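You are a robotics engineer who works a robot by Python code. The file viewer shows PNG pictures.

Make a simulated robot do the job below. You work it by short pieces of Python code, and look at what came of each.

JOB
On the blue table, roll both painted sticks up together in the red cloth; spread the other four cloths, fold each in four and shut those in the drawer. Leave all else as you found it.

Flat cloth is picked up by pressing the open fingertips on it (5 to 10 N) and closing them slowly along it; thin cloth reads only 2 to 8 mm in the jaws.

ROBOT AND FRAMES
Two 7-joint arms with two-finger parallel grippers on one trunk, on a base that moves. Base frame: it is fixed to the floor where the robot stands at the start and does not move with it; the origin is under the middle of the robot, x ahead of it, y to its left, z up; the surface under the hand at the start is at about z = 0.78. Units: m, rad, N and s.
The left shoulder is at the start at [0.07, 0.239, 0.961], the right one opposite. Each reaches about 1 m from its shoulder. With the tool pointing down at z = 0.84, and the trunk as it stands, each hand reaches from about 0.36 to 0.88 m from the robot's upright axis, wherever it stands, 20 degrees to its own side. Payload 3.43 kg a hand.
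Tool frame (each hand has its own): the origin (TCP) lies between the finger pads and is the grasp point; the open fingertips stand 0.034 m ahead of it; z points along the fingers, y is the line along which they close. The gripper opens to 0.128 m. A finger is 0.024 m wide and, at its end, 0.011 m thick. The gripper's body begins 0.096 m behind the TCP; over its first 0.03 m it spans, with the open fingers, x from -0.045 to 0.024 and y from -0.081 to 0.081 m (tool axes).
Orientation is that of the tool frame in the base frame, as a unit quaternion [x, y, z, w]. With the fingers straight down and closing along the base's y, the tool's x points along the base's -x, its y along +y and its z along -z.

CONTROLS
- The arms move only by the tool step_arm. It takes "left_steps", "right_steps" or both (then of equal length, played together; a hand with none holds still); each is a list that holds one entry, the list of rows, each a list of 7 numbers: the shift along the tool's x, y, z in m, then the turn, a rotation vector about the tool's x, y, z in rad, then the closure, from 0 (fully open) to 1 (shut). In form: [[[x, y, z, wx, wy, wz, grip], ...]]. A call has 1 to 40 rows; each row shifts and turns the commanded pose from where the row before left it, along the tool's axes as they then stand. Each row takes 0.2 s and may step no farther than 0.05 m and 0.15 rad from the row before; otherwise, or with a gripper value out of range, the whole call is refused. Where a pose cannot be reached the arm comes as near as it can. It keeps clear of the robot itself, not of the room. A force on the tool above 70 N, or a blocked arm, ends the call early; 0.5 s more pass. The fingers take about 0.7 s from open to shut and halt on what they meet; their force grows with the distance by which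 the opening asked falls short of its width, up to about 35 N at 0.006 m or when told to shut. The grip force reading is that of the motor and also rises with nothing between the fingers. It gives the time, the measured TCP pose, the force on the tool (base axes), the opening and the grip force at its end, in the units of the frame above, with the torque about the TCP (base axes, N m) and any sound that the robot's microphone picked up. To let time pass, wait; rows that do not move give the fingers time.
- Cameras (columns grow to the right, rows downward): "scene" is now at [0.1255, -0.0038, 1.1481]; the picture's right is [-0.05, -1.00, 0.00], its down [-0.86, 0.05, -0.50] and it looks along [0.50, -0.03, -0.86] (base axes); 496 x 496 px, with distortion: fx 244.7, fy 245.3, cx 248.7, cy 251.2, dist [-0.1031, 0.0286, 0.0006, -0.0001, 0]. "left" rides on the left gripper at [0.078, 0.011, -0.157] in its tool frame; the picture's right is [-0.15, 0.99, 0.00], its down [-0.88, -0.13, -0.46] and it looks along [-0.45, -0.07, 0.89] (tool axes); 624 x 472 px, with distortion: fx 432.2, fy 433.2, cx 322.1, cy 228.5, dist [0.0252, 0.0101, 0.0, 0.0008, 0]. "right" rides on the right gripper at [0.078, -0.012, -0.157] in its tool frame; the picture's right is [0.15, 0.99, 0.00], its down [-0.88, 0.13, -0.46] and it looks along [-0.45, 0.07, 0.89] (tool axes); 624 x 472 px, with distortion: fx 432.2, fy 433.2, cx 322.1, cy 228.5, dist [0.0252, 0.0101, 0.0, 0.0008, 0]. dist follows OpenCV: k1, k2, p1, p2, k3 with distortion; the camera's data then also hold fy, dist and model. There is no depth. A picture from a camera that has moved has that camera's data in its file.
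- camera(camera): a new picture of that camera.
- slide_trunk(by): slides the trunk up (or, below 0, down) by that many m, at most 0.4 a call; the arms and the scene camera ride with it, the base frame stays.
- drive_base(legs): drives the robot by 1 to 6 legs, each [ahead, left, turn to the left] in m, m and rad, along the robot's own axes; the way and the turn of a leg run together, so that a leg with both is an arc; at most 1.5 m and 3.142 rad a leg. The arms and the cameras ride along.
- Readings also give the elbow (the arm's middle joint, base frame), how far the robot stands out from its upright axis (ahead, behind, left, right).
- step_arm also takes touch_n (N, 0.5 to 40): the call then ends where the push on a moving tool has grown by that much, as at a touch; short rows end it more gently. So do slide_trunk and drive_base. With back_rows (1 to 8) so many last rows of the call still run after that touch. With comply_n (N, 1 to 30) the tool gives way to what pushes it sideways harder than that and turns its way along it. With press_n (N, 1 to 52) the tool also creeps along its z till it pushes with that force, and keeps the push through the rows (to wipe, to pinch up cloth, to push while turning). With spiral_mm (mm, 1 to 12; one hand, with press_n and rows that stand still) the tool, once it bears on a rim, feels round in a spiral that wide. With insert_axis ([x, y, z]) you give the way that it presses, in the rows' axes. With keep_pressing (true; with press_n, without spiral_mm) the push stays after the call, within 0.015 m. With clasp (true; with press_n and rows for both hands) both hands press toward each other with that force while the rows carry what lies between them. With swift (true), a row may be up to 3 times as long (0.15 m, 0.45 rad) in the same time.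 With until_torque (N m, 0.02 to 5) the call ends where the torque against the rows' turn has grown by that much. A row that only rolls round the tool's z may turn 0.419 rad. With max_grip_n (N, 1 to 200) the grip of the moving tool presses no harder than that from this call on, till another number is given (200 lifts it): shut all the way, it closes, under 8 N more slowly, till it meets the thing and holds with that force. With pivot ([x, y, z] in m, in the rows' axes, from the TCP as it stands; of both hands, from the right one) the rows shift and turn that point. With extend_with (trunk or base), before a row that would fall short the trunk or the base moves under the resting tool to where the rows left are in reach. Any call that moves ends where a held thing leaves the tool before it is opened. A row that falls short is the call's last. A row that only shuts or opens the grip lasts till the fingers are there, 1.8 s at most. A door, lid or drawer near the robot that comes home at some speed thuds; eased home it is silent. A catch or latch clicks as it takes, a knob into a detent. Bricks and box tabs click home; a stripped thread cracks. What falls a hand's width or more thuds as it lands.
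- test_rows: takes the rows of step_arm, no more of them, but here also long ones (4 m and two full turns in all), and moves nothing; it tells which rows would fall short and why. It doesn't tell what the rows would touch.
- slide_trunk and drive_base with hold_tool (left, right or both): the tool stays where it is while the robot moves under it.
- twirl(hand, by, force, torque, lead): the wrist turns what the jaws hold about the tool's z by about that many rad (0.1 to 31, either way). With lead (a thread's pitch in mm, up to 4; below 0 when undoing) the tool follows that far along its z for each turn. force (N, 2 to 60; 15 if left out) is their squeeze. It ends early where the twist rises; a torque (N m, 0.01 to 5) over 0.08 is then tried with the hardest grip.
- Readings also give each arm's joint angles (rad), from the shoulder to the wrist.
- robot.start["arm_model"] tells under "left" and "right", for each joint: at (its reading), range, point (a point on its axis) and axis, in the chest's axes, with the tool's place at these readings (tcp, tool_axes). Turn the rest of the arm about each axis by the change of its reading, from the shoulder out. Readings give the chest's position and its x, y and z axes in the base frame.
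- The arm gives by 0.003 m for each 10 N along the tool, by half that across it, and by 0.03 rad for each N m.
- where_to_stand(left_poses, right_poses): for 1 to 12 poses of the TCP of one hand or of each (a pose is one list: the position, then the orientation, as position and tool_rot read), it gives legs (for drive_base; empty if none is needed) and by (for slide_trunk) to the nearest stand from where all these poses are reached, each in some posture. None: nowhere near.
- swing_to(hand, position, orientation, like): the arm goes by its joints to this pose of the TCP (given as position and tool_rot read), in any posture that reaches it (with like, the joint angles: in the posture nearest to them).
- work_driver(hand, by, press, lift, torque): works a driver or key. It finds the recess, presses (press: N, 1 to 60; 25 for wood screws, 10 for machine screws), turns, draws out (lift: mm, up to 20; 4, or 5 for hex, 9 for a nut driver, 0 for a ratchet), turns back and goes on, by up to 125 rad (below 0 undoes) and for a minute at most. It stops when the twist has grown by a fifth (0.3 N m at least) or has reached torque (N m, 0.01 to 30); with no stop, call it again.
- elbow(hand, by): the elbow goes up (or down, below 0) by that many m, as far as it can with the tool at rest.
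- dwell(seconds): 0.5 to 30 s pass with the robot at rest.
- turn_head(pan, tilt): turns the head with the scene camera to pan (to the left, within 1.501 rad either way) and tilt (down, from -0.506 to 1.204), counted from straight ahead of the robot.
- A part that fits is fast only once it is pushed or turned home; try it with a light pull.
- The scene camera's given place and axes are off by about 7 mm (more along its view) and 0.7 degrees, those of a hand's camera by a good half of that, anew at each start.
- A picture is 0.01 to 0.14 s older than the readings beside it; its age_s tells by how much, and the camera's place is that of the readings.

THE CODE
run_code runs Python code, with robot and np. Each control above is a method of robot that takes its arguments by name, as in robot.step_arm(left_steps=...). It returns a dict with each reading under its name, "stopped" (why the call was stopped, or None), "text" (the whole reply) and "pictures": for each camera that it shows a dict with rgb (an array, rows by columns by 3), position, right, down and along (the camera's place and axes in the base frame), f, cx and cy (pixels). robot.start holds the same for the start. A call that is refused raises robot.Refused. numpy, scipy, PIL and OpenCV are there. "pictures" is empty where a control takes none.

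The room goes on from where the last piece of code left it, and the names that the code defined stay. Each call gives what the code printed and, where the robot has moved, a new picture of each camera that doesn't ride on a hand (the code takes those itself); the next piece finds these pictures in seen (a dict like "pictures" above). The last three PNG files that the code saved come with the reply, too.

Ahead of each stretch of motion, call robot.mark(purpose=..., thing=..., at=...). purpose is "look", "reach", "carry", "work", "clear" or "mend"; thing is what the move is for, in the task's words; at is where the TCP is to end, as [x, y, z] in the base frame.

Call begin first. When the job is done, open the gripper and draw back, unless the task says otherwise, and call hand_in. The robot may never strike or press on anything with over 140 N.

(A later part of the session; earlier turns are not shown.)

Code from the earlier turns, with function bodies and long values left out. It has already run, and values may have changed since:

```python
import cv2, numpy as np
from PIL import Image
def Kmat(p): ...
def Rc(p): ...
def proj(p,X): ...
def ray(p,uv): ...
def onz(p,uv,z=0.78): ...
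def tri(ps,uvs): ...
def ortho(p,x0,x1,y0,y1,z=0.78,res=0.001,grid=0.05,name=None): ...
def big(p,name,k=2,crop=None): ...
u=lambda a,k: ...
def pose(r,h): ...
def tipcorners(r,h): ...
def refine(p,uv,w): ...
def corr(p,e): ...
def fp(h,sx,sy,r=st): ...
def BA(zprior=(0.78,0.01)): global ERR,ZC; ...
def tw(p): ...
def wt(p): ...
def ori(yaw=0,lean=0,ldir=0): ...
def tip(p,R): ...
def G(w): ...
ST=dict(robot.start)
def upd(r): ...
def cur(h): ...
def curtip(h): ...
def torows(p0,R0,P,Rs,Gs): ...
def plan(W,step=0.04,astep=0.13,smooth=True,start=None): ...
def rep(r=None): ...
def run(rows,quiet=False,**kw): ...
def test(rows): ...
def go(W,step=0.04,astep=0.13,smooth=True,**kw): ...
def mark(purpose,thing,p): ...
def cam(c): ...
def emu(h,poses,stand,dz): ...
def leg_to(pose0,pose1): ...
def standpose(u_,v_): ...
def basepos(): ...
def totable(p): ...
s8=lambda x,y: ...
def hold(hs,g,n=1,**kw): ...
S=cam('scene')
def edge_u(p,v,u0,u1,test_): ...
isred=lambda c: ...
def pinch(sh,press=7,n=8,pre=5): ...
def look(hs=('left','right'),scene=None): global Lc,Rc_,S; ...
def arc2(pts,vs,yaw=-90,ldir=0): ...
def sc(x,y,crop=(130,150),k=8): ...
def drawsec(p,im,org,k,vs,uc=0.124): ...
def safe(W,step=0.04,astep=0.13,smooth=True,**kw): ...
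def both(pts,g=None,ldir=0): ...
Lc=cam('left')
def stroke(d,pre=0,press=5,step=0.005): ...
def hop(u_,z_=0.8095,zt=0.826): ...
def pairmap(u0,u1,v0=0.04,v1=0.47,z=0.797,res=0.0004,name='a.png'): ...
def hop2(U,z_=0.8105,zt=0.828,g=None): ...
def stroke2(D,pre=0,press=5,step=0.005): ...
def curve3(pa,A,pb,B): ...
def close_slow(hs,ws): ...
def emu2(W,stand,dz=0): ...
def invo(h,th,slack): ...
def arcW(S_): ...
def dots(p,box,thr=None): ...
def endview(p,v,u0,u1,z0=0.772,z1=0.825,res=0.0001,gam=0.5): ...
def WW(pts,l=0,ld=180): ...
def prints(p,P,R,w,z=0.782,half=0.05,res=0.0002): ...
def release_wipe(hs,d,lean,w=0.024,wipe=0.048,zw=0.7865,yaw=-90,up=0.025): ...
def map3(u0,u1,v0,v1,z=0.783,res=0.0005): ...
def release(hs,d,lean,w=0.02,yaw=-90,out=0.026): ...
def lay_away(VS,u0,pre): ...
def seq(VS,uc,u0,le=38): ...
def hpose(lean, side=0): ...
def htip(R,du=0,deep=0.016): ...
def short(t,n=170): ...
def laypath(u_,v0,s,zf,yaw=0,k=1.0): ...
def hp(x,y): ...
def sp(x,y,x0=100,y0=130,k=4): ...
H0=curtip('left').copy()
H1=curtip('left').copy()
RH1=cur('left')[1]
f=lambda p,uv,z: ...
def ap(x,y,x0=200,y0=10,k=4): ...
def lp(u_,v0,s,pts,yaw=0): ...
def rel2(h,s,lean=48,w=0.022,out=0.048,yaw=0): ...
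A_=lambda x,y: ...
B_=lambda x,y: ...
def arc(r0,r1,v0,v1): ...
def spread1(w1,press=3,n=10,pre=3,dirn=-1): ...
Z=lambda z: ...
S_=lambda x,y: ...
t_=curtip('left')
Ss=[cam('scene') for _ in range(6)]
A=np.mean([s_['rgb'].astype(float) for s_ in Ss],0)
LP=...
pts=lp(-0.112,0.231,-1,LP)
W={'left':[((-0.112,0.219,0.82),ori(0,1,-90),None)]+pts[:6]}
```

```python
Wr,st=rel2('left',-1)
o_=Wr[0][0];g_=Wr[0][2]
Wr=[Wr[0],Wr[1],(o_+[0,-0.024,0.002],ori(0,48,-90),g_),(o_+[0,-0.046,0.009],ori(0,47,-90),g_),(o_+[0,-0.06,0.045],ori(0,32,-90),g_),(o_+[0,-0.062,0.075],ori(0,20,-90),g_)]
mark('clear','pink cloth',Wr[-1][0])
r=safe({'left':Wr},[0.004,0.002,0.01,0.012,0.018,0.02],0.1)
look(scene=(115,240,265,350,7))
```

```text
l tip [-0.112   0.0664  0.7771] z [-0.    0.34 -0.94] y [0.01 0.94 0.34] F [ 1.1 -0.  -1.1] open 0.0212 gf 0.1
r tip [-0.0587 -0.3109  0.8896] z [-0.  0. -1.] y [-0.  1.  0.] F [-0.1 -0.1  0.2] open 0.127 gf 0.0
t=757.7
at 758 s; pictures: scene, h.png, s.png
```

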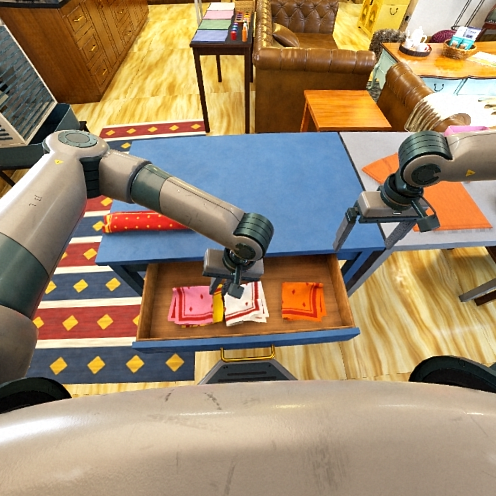

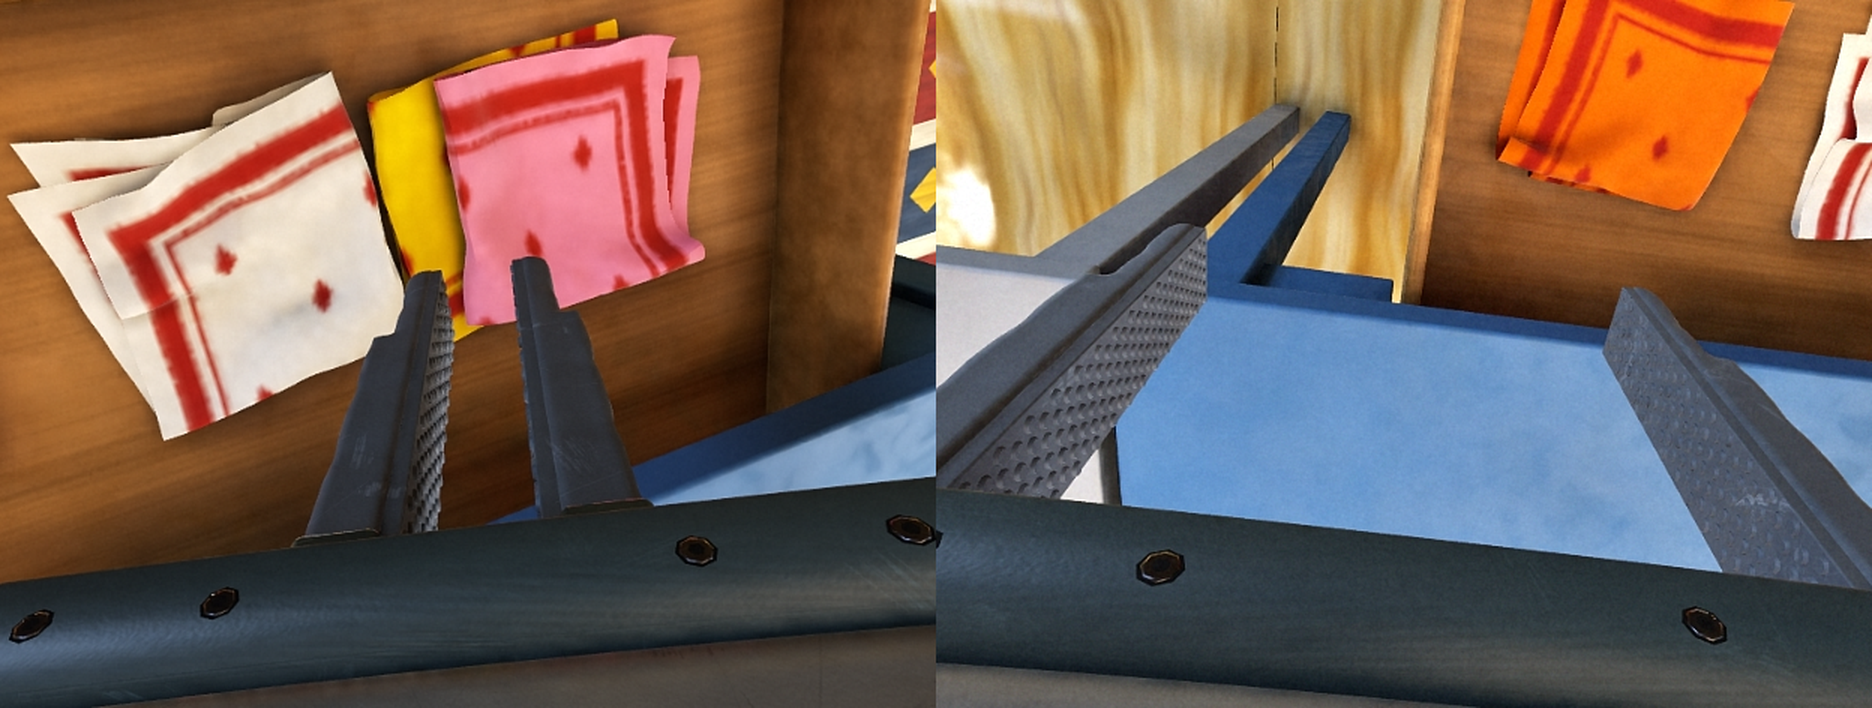

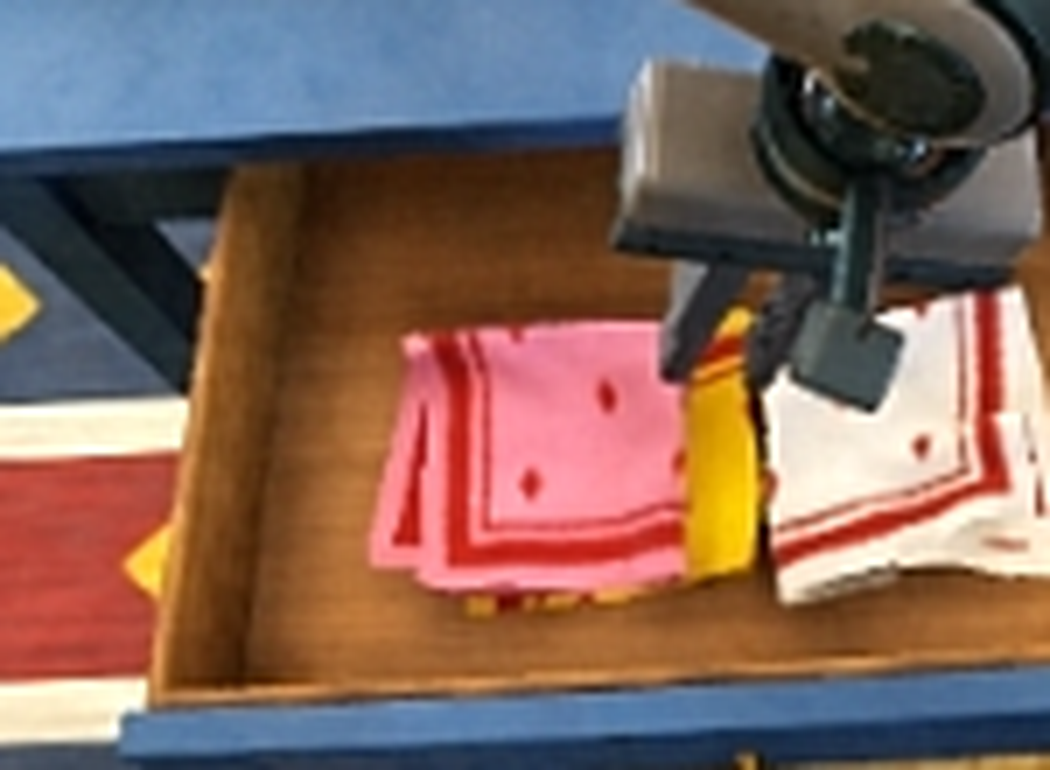

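```python
g=G(0.024)
print(H1,H0)
W={'left':[((-0.15,0.045,0.80),ori(-30,8,-60),g),((-0.235,0.005,0.80),ori(-80,-10,180),g),((-0.284,0.0,0.775),ori(-90,-14,180),g),((-0.289,-0.006,0.735),ori(-90,-3,180),g)]}
W2={'left':[((-0.281,-0.009,0.708),ori(-90,8,180),g),(np.array(H1),RH1,g)]}
print(test(plan({'left':W['left']+W2['left']},[0.03,0.03,0.025,0.015,0.012,0.01],0.13)))
mark('reach','drawer handle',H1)
r=safe(W,[0.03,0.03,0.025,0.015],0.13)
look(scene=(120,240,380,400,4))
```

```text
[-0.27567263 -0.00985903  0.68389372] [-0.0176759  -0.00679384  0.68525882]
every row is in reach
l tip [-0.2888 -0.0066  0.7351] z [-0.05 -0.   -1.  ] y [ 1.    0.01 -0.05] F [-0.  -0.1  0.7] open 0.0242 gf 0.1
r tip [-0.0587 -0.3109  0.8896] z [-0.  0. -1.] y [-0.  1.  0.] F [-0.  -0.2  0.1] open 0.127 gf 0.0
t=762.0
at 762 s; pictures: scene, h.png, s.png
```

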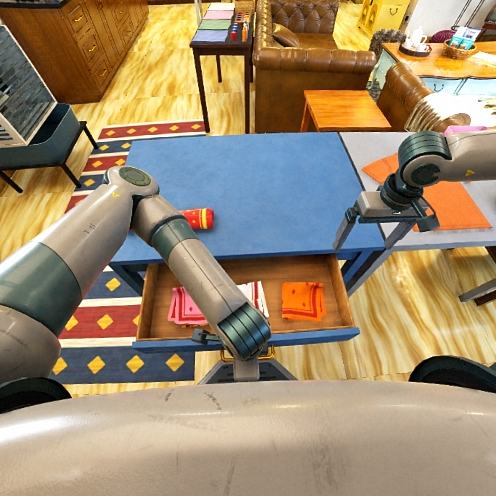

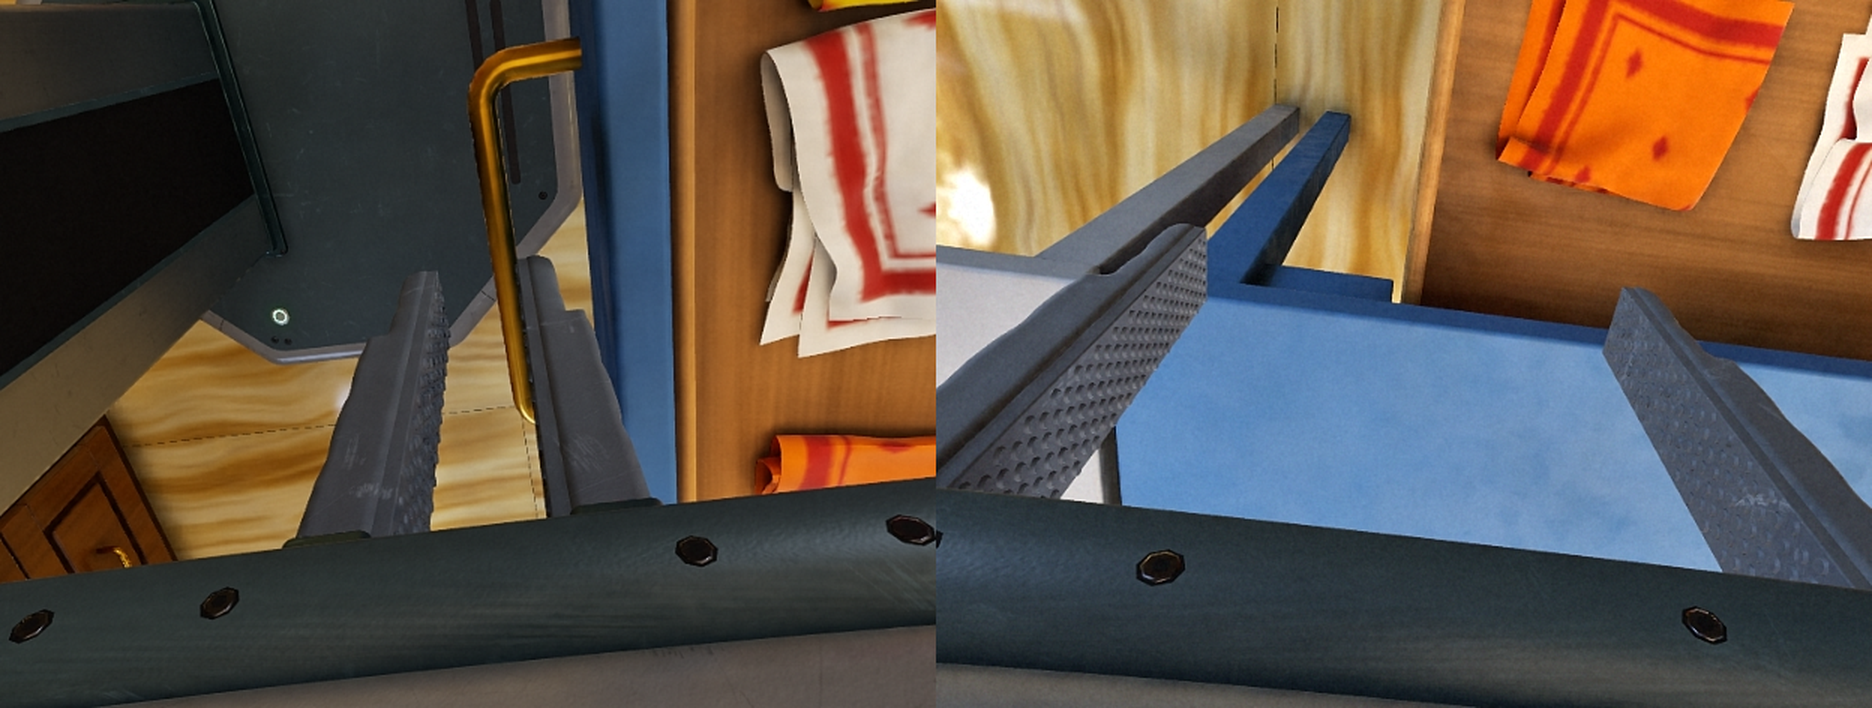

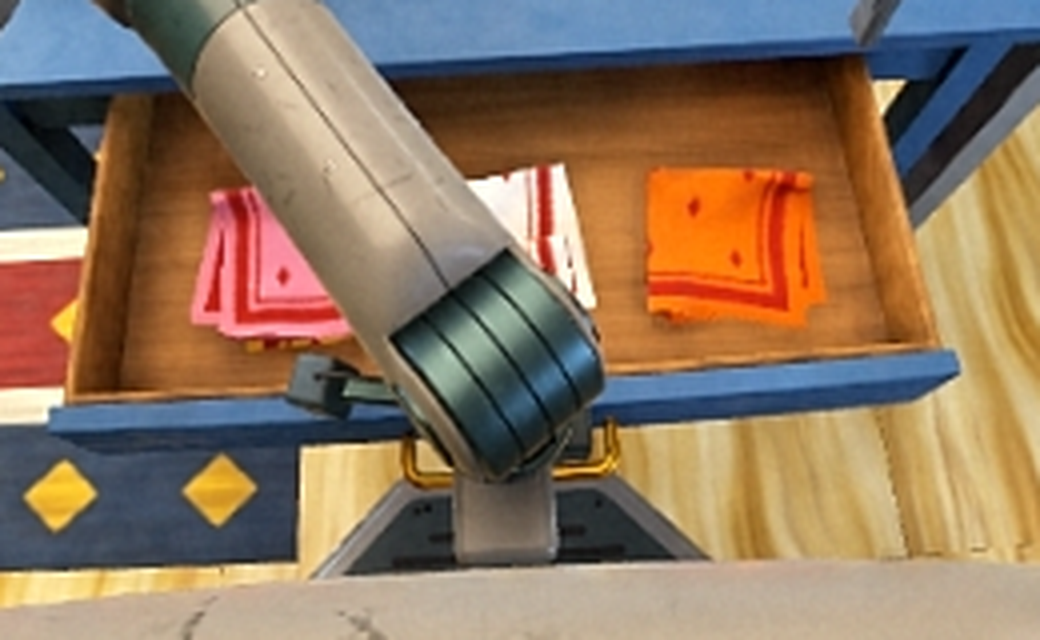

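```python
b=f(Lc,hp(500,230),0.698);print('bar',b)
assert abs(b[0]+0.281)<0.004
r=safe(W2,[0.012,0.01],0.1)
assert r is not None and not r['stopped']
r=run({'left':[[0]*6+[1.0]]*2},max_grip_n=25);rep(r)
def barpose(ub,lean):
    t=(ub+0.2813)/(0.2813-0.0279);L=np.radians(lean)
    bar=np.array([ub,-0.0099+t*0.0031,0.6994-t*0.0011])
    return (bar+0.0165*np.array([np.sin(L),0,-np.cos(L)]),ori(-90,lean,180),None)
Wp={'left':[barpose(-0.27,20.5),barpose(-0.24,23),barpose(-0.15,31),barpose(-0.075,37),barpose(-0.045,38),barpose(-0.033,38)]}
stp=[0.006,0.015,0.022,0.02,0.01,0.005]
rows=plan(Wp,stp,0.1);print(len(rows['left']),test(rows))
```

```text
bar [-0.2822  0.0038  0.698 ]
l tip [-0.2756 -0.0098  0.6836] z [ 0.35 -0.01 -0.94] y [0.94 0.01 0.35] F [ 0.4 -0.   1.3] open 0.0242 gf 0.0
r tip [-0.0587 -0.3109  0.8896] z [-0.  0. -1.] y [-0.  1.  0.] F [ 0.   0.  -0.3] open 0.127 gf 0.0
t=764.1
  t=765.3 left joints allow a turn about the tool's z of: [0.698, -2.269]
l tip [-0.2754 -0.0098  0.6833] z [ 0.35 -0.01 -0.94] y [0.94 0.02 0.35] F [ 0.6 -1.8  1.3] open 0.0099 gf 21.9
r tip [-0.0588 -0.311   0.8895] z [-0.  0. -1.] y [-0.  1.  0.] F [-0.2  0.1  0.2] open 0.127 gf 0.1
20 every row is in reach
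at 765 s; pictures: scene
```

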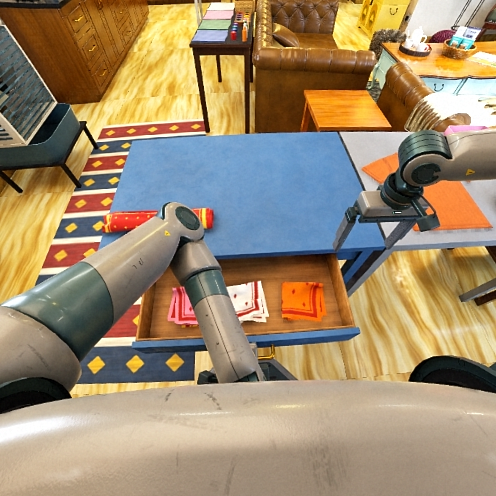

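```python
print(ST['left_elbow'] if 'left_elbow' in ST else '')
mark('work','drawer (shut it)',H0)
r=safe(Wp,stp,0.1,comply_n=12)
look(scene=(100,180,400,340,4))
```

```text
[0.159, 0.093, 0.996]
l tip [-0.0308 -0.0067  0.6854] z [ 0.61  0.01 -0.8 ] y [0.8  0.01 0.61] F [-13.    2.5   2.6] open 0.0099 gf 22.0
r tip [-0.0592 -0.3108  0.8899] z [-0.  0. -1.] y [-0.  1.  0.] F [ 0.2 -0.1  0.1] open 0.127 gf 0.1
t=769.6
at 770 s; pictures: scene, h.png, s.png
```

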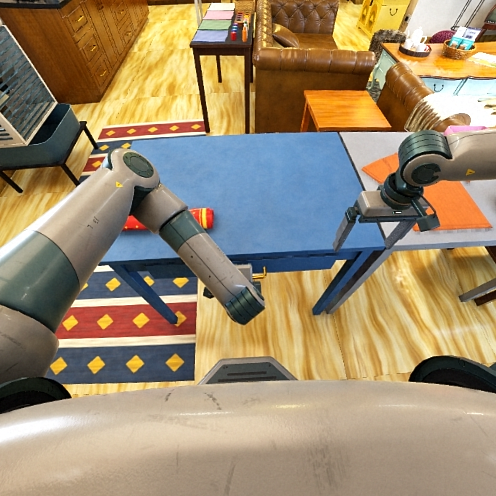

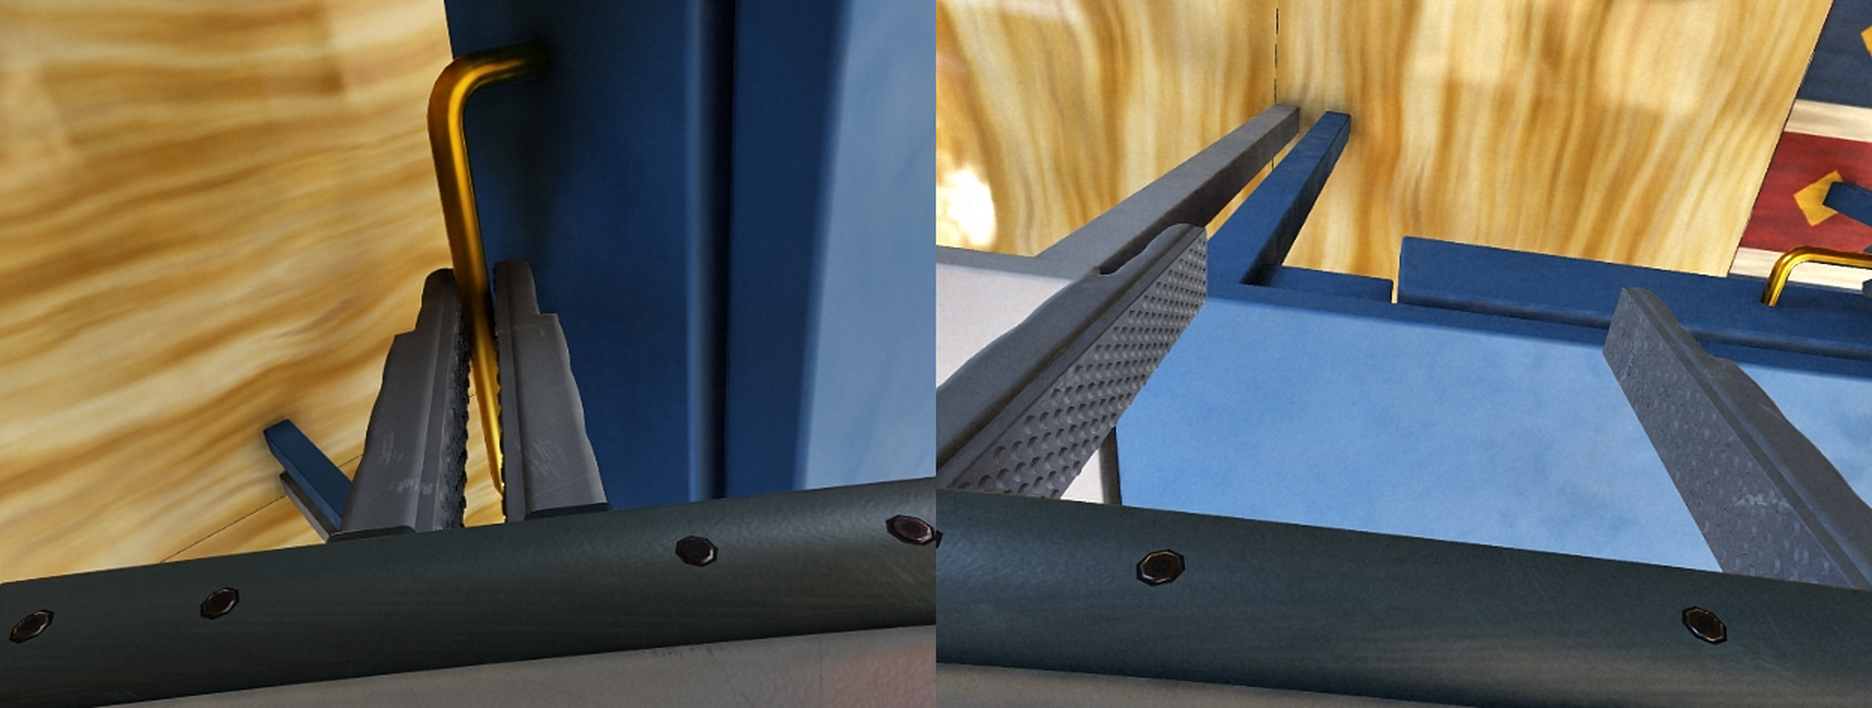

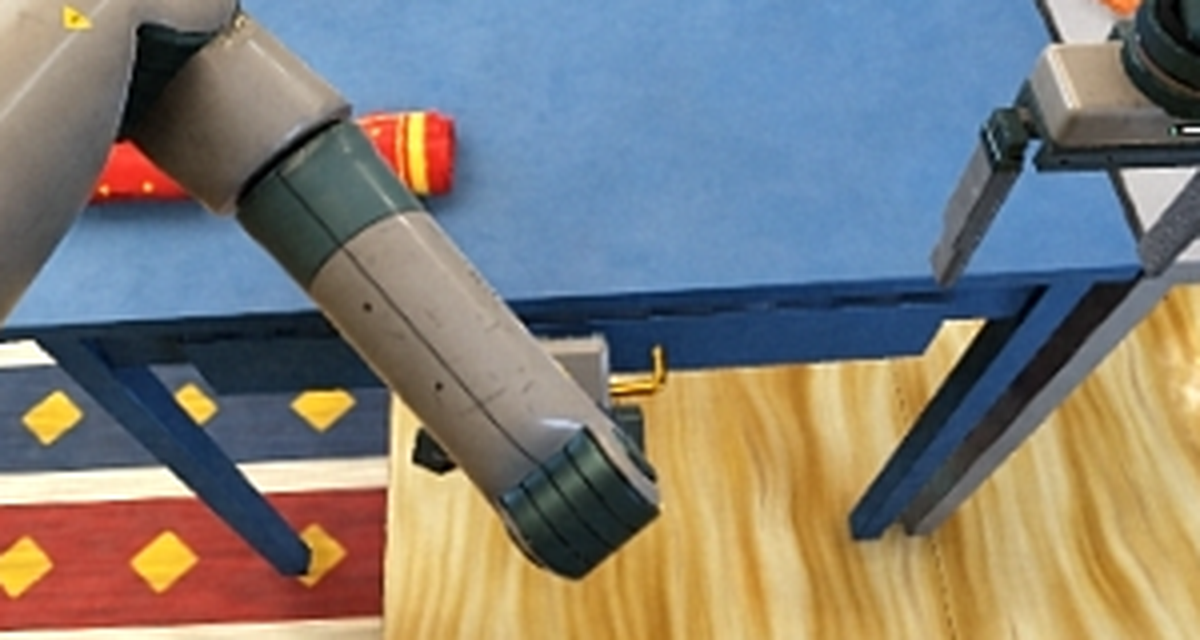

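```python
p,R=cur('left');d=R.inv().apply([0.003,0,0])
r=run({'left':[[*map(float,d),0,0,0,1.0]]*7},touch_n=8);rep(r)
look()
```

```text
t=771.6 left joints allow a turn about the tool's z of: [4.014, -4.014] | heard: thud | stopped in row 7 (left hand): the force on the tool changed by as much as was asked; the commanded pose now lies on the row's line, as far along as the tool got
STOPPED: stopped in row 7 (left hand): the force on the tool changed by as much as was asked; the commanded pose now lies on the row's line, as far along as the tool got
l tip [-0.0182 -0.0066  0.6852] z [ 0.6  0.  -0.8] y [0.8  0.01 0.6 ] F [-1.9  2.1  2.4] open 0.0099 gf 21.6
r tip [-0.0578 -0.311   0.8892] z [-0.  0. -1.] y [-0.  1.  0.] F [ 0.2 -0.4  0. ] open 0.127 gf 0.1
at 772 s; pictures: scene, h.png
```

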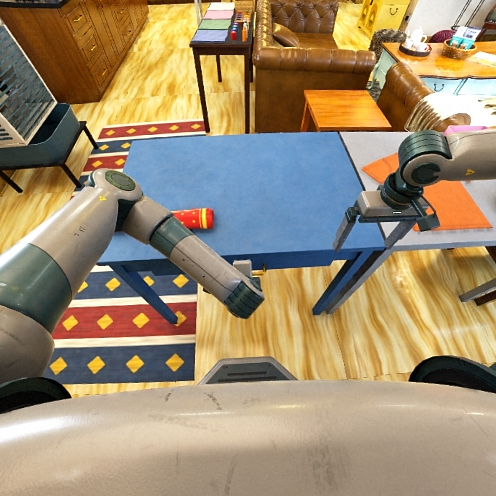

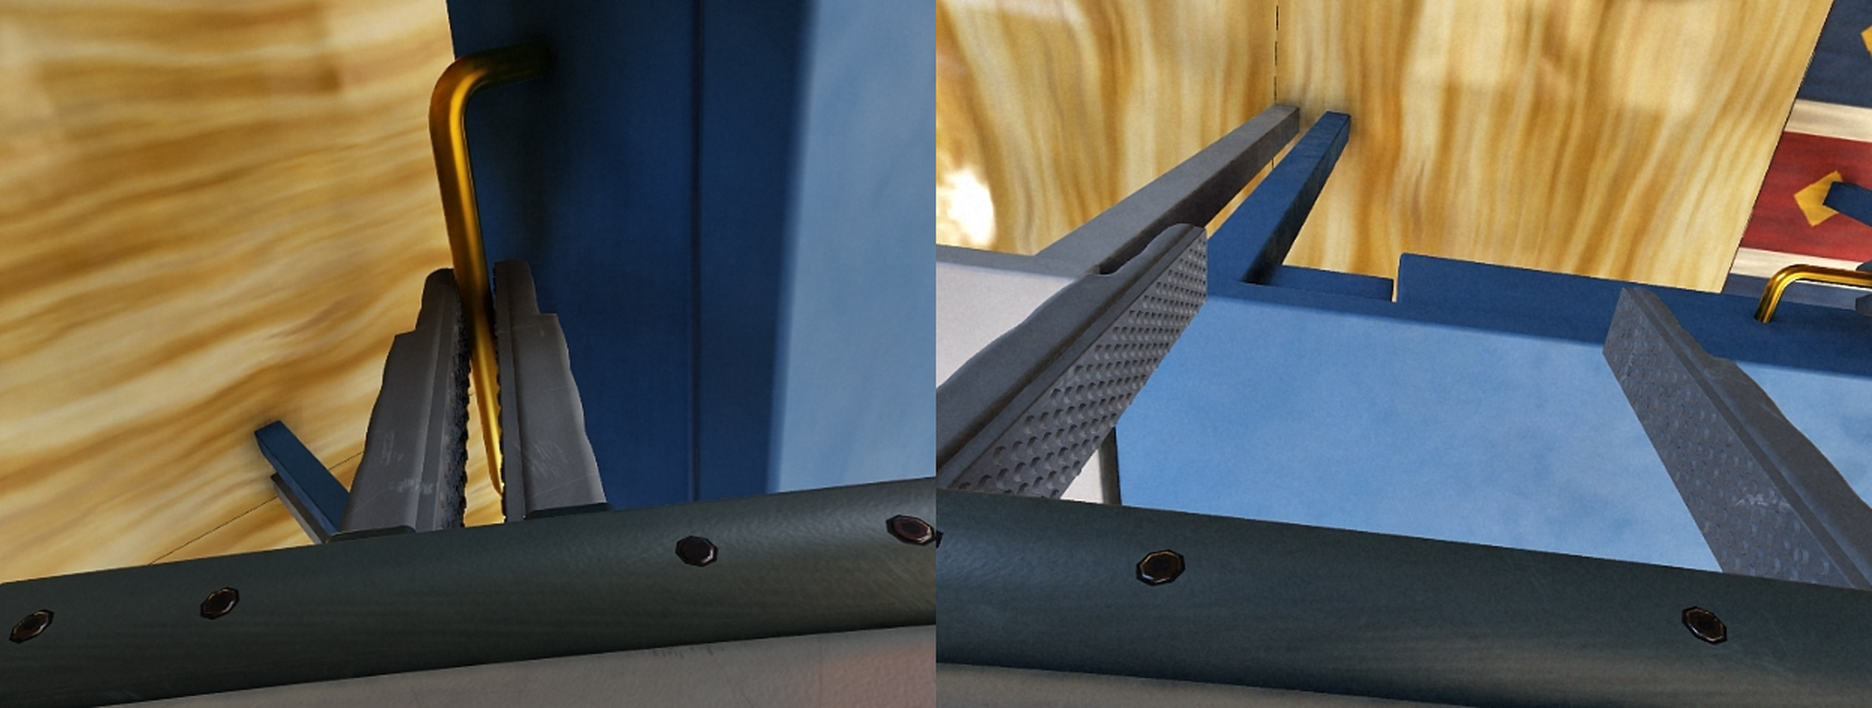

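```python
t_=curtip('left');R_=cur('left')[1];ax=R_.apply([0,0,1]);g=G(0.024)
W={'left':[(t_,R_,g),(t_-0.002*ax,R_,g),(t_-0.05*ax,R_,g),((-0.10,0.03,0.79),ori(-75,22,180),G(0.05)),((-0.13,0.20,0.86),ori(-35,6,180),G(0.11)),((-0.13,0.33,0.88),ori(0),0.0)]}
mark('clear','drawer',(-0.13,0.33,0.88))
rows=plan(W,[0.01,0.001,0.016,0.03,0.04,0.035],0.13);print(len(rows['left']),[round(x[6],2) for x in rows['left'][:6]])
r=safe(W,[0.01,0.001,0.016,0.03,0.04,0.035],0.13,max_grip_n=200)
look(scene=(70,110,420,330,4))
```

```text
21 [0.95, 0.86, 0.81, 0.81, 0.81, 0.8]
NOT RUN: left hand would fall short: row 12, 13, 14, 15 (row 12: joint 4 at its end (1 is at the shoulder); short by 0.012 m and 0.035 rad; another posture of the arm reaches the last pose; with extend_with the robot looks for a place from which the rows are in reach)
at 772 s; pictures: scene, h.png, s.png
```

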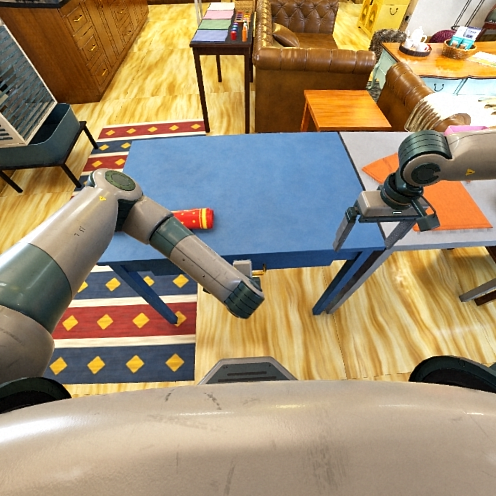

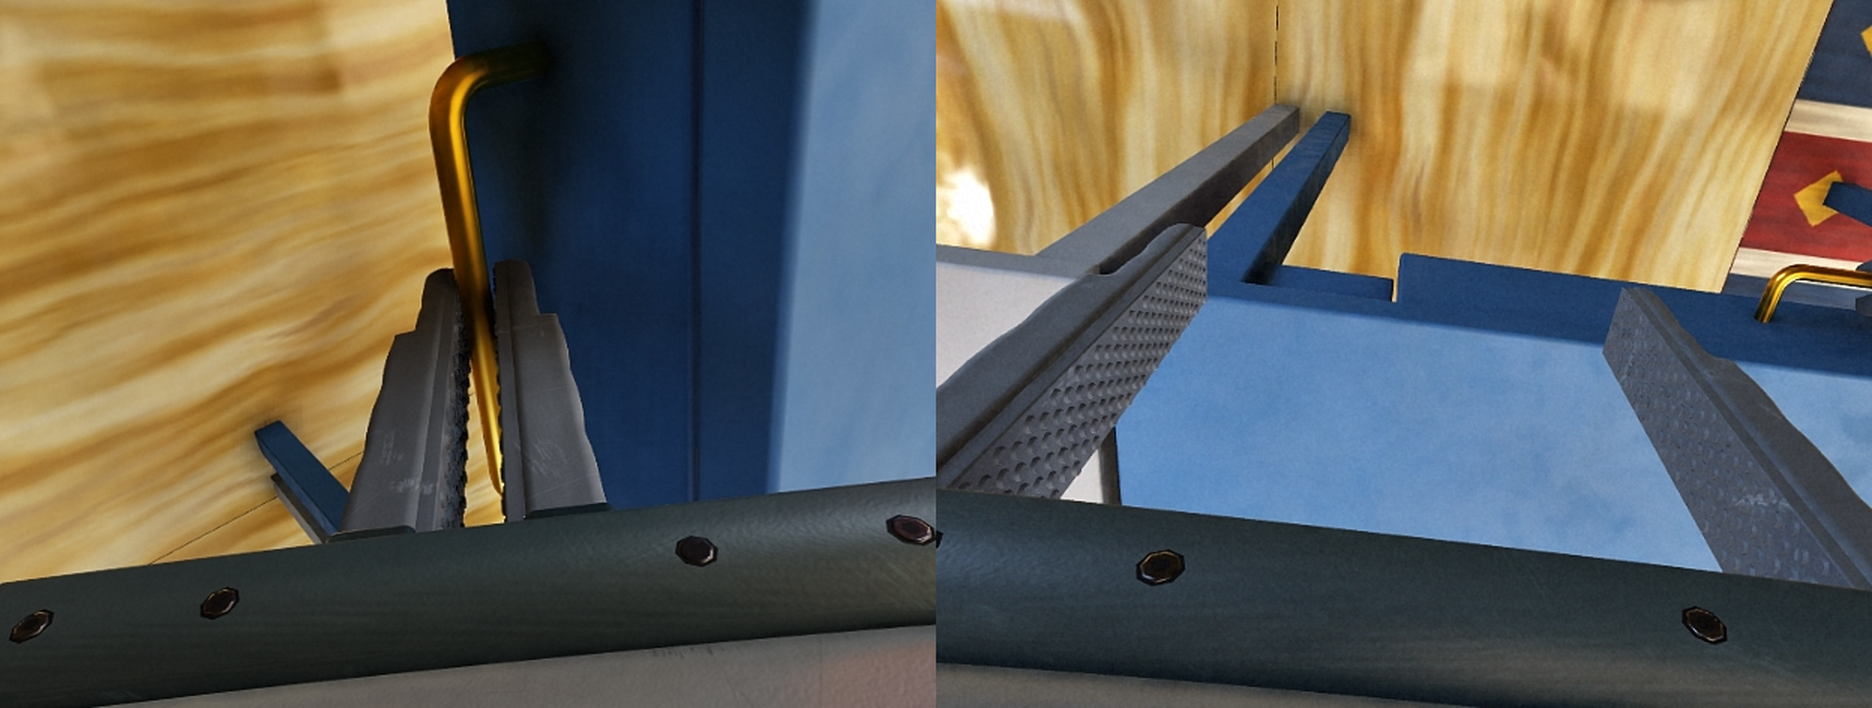

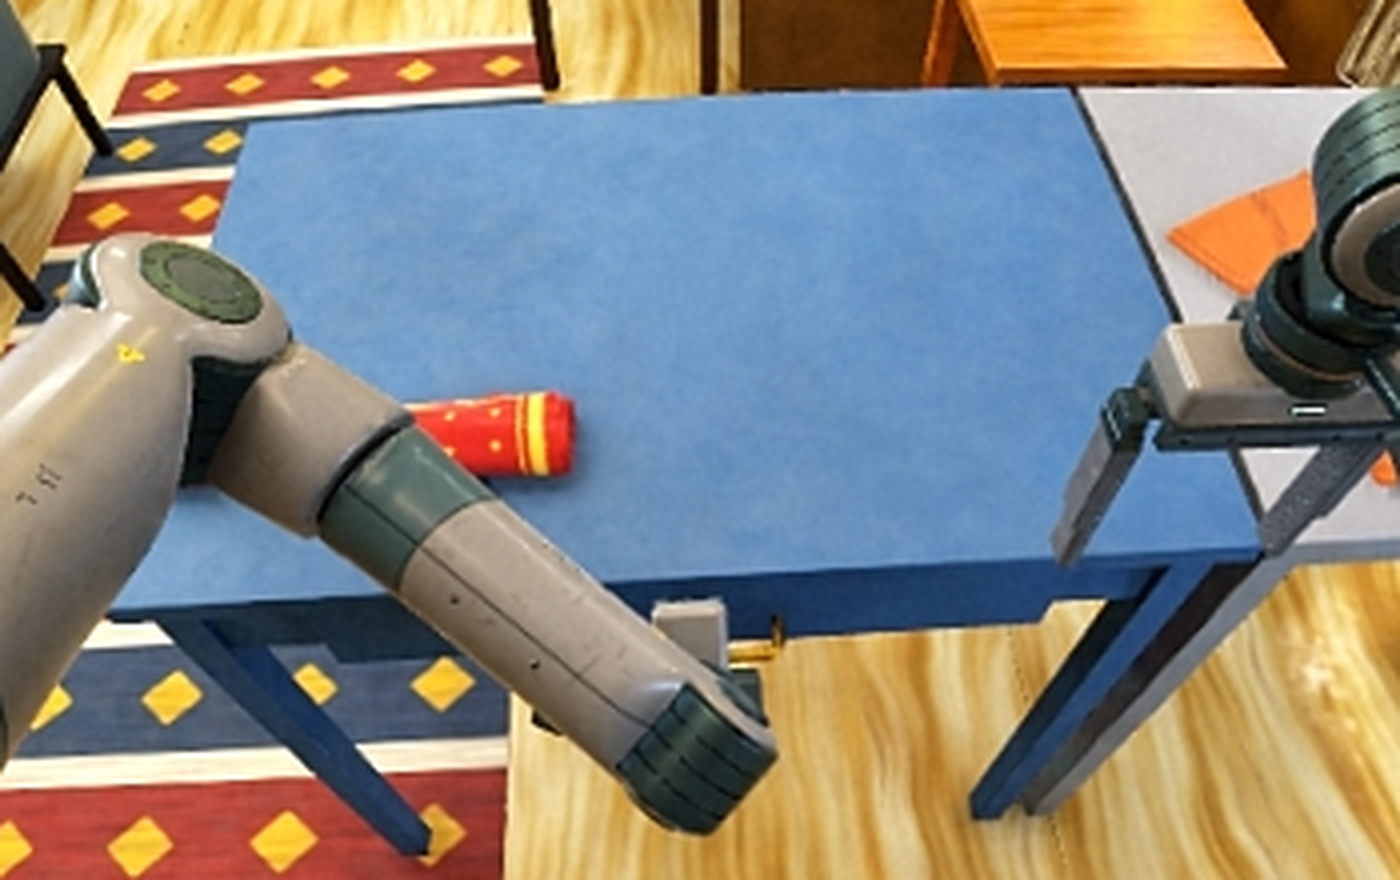

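```python
W={'left':[(t_,R_,g),(t_-0.002*ax,R_,g),(t_-0.05*ax,R_,g),((-0.088,0.02,0.775),ori(-78,16,180),G(0.04)),((-0.09,0.18,0.85),ori(-38,1,180),G(0.10)),((-0.09,0.33,0.875),ori(0),0.0)]}
stp=[0.01,0.0008,0.016,0.03,0.04,0.035]
rows=plan(W,stp,0.13);rows['left'][0][6]=g;rows['left'][1][6]=g
t=test(rows);print(len(rows['left']),t)
if 'every row is in reach' in t:
    mark('clear','drawer',(-0.09,0.33,0.875))
    r=run(rows,max_grip_n=200);rep(r)
look(scene=(70,110,420,330,4))
```

```text
22 every row is in reach
  t=777.5 left joints allow a turn about the tool's z of: [4.189, -1.745]
l tip [-0.0876  0.328   0.8771] z [ 0.02  0.01 -1.  ] y [0.01 1.   0.01] F [ 0.  -0.5  0.1] open 0.1265 gf 0.1
r tip [-0.0588 -0.3098  0.8899] z [-0.  0. -1.] y [-0.  1.  0.] F [-0.3  0.   0. ] open 0.127 gf 0.0
at 778 s; pictures: scene, h.png, s.png
```

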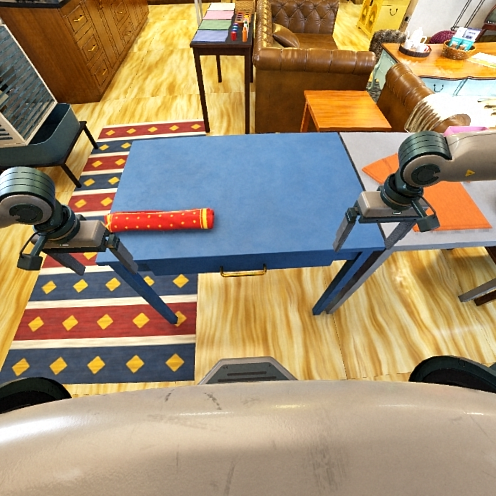

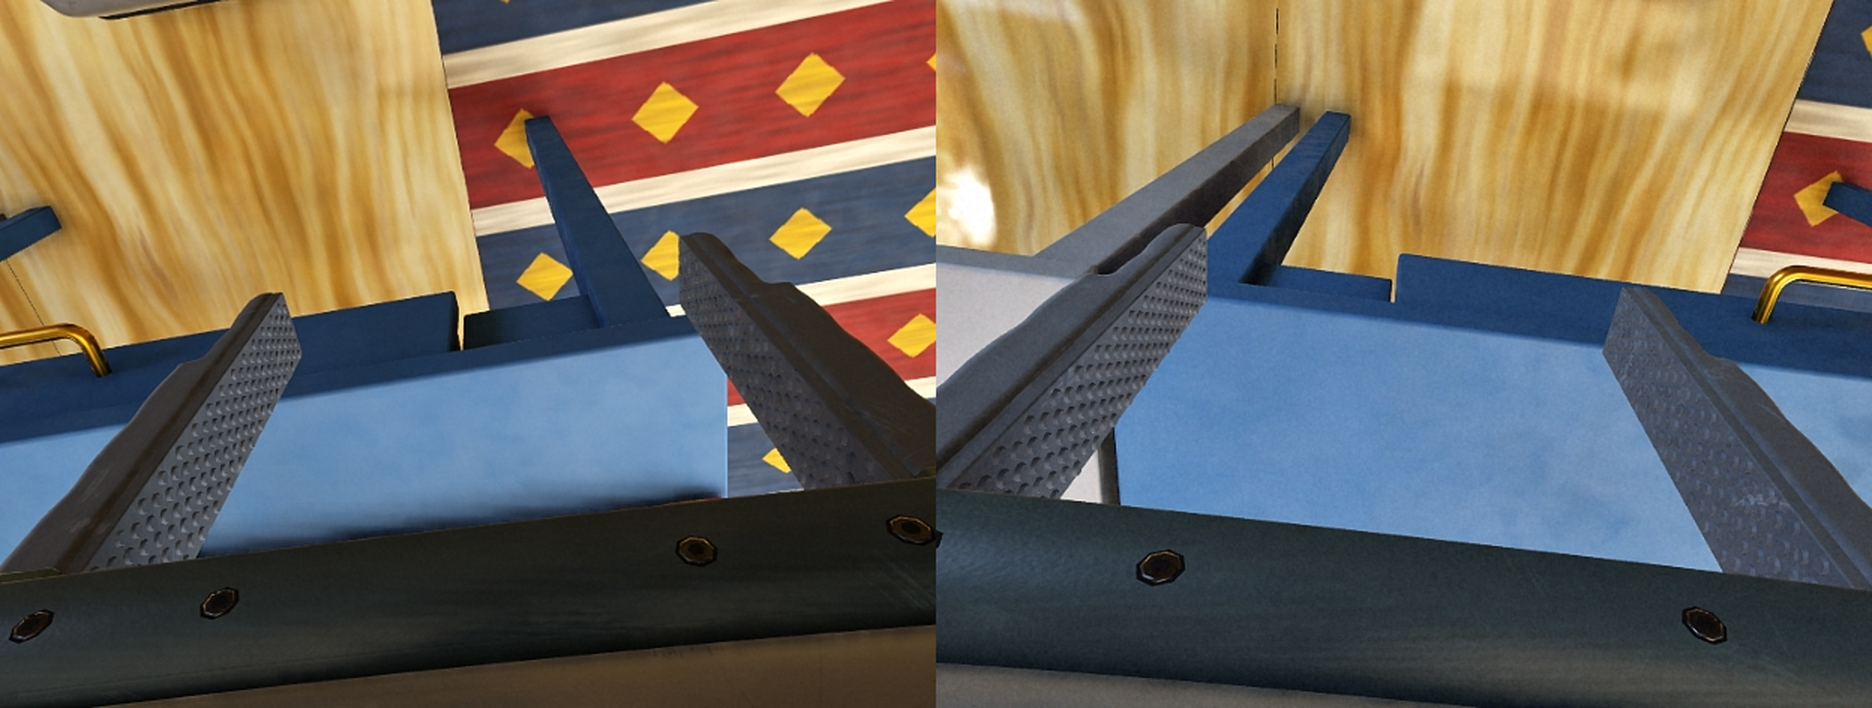

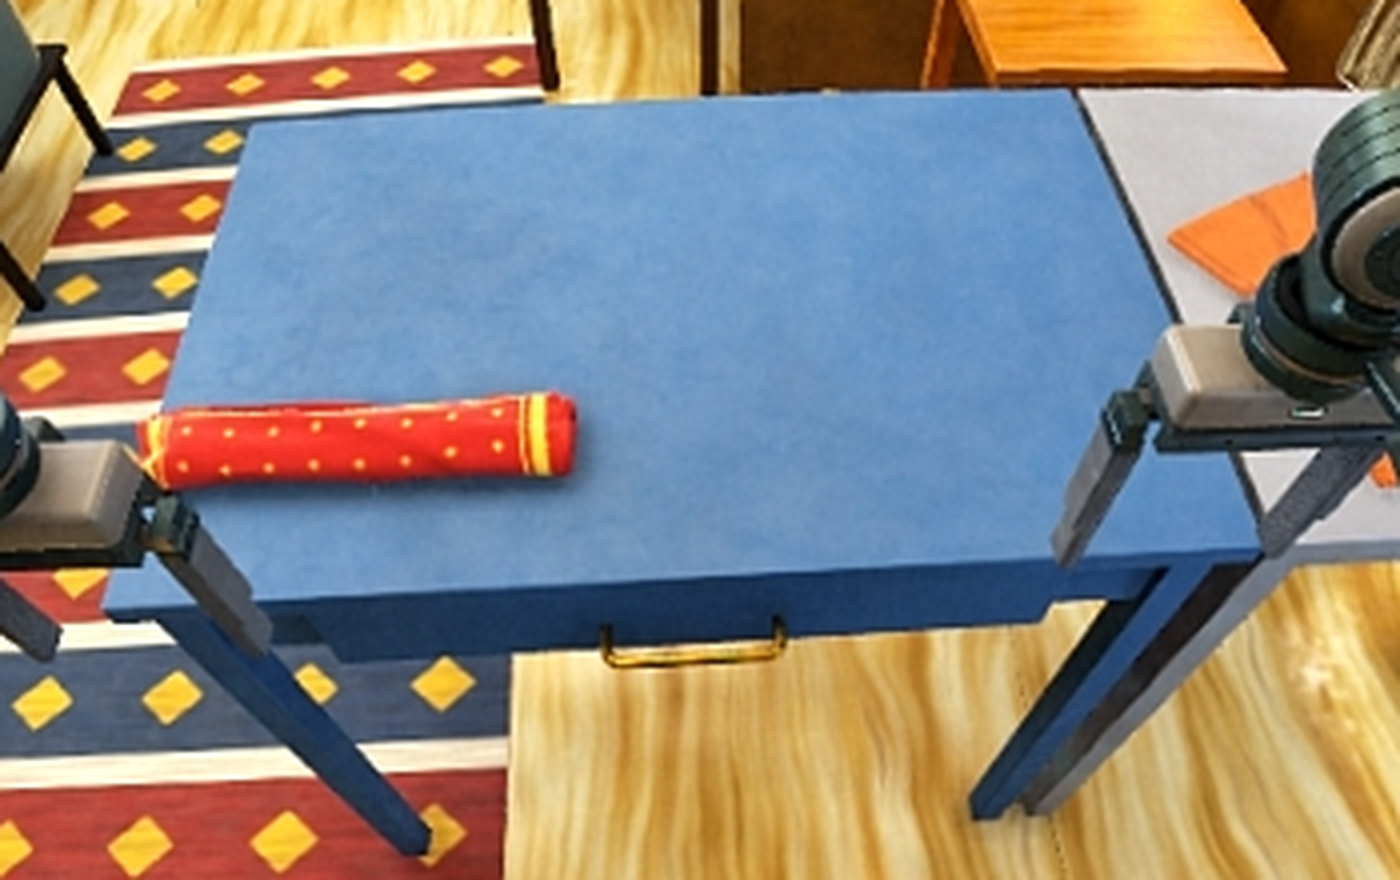

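Request:
hand_in()

```text
Handed in.
```

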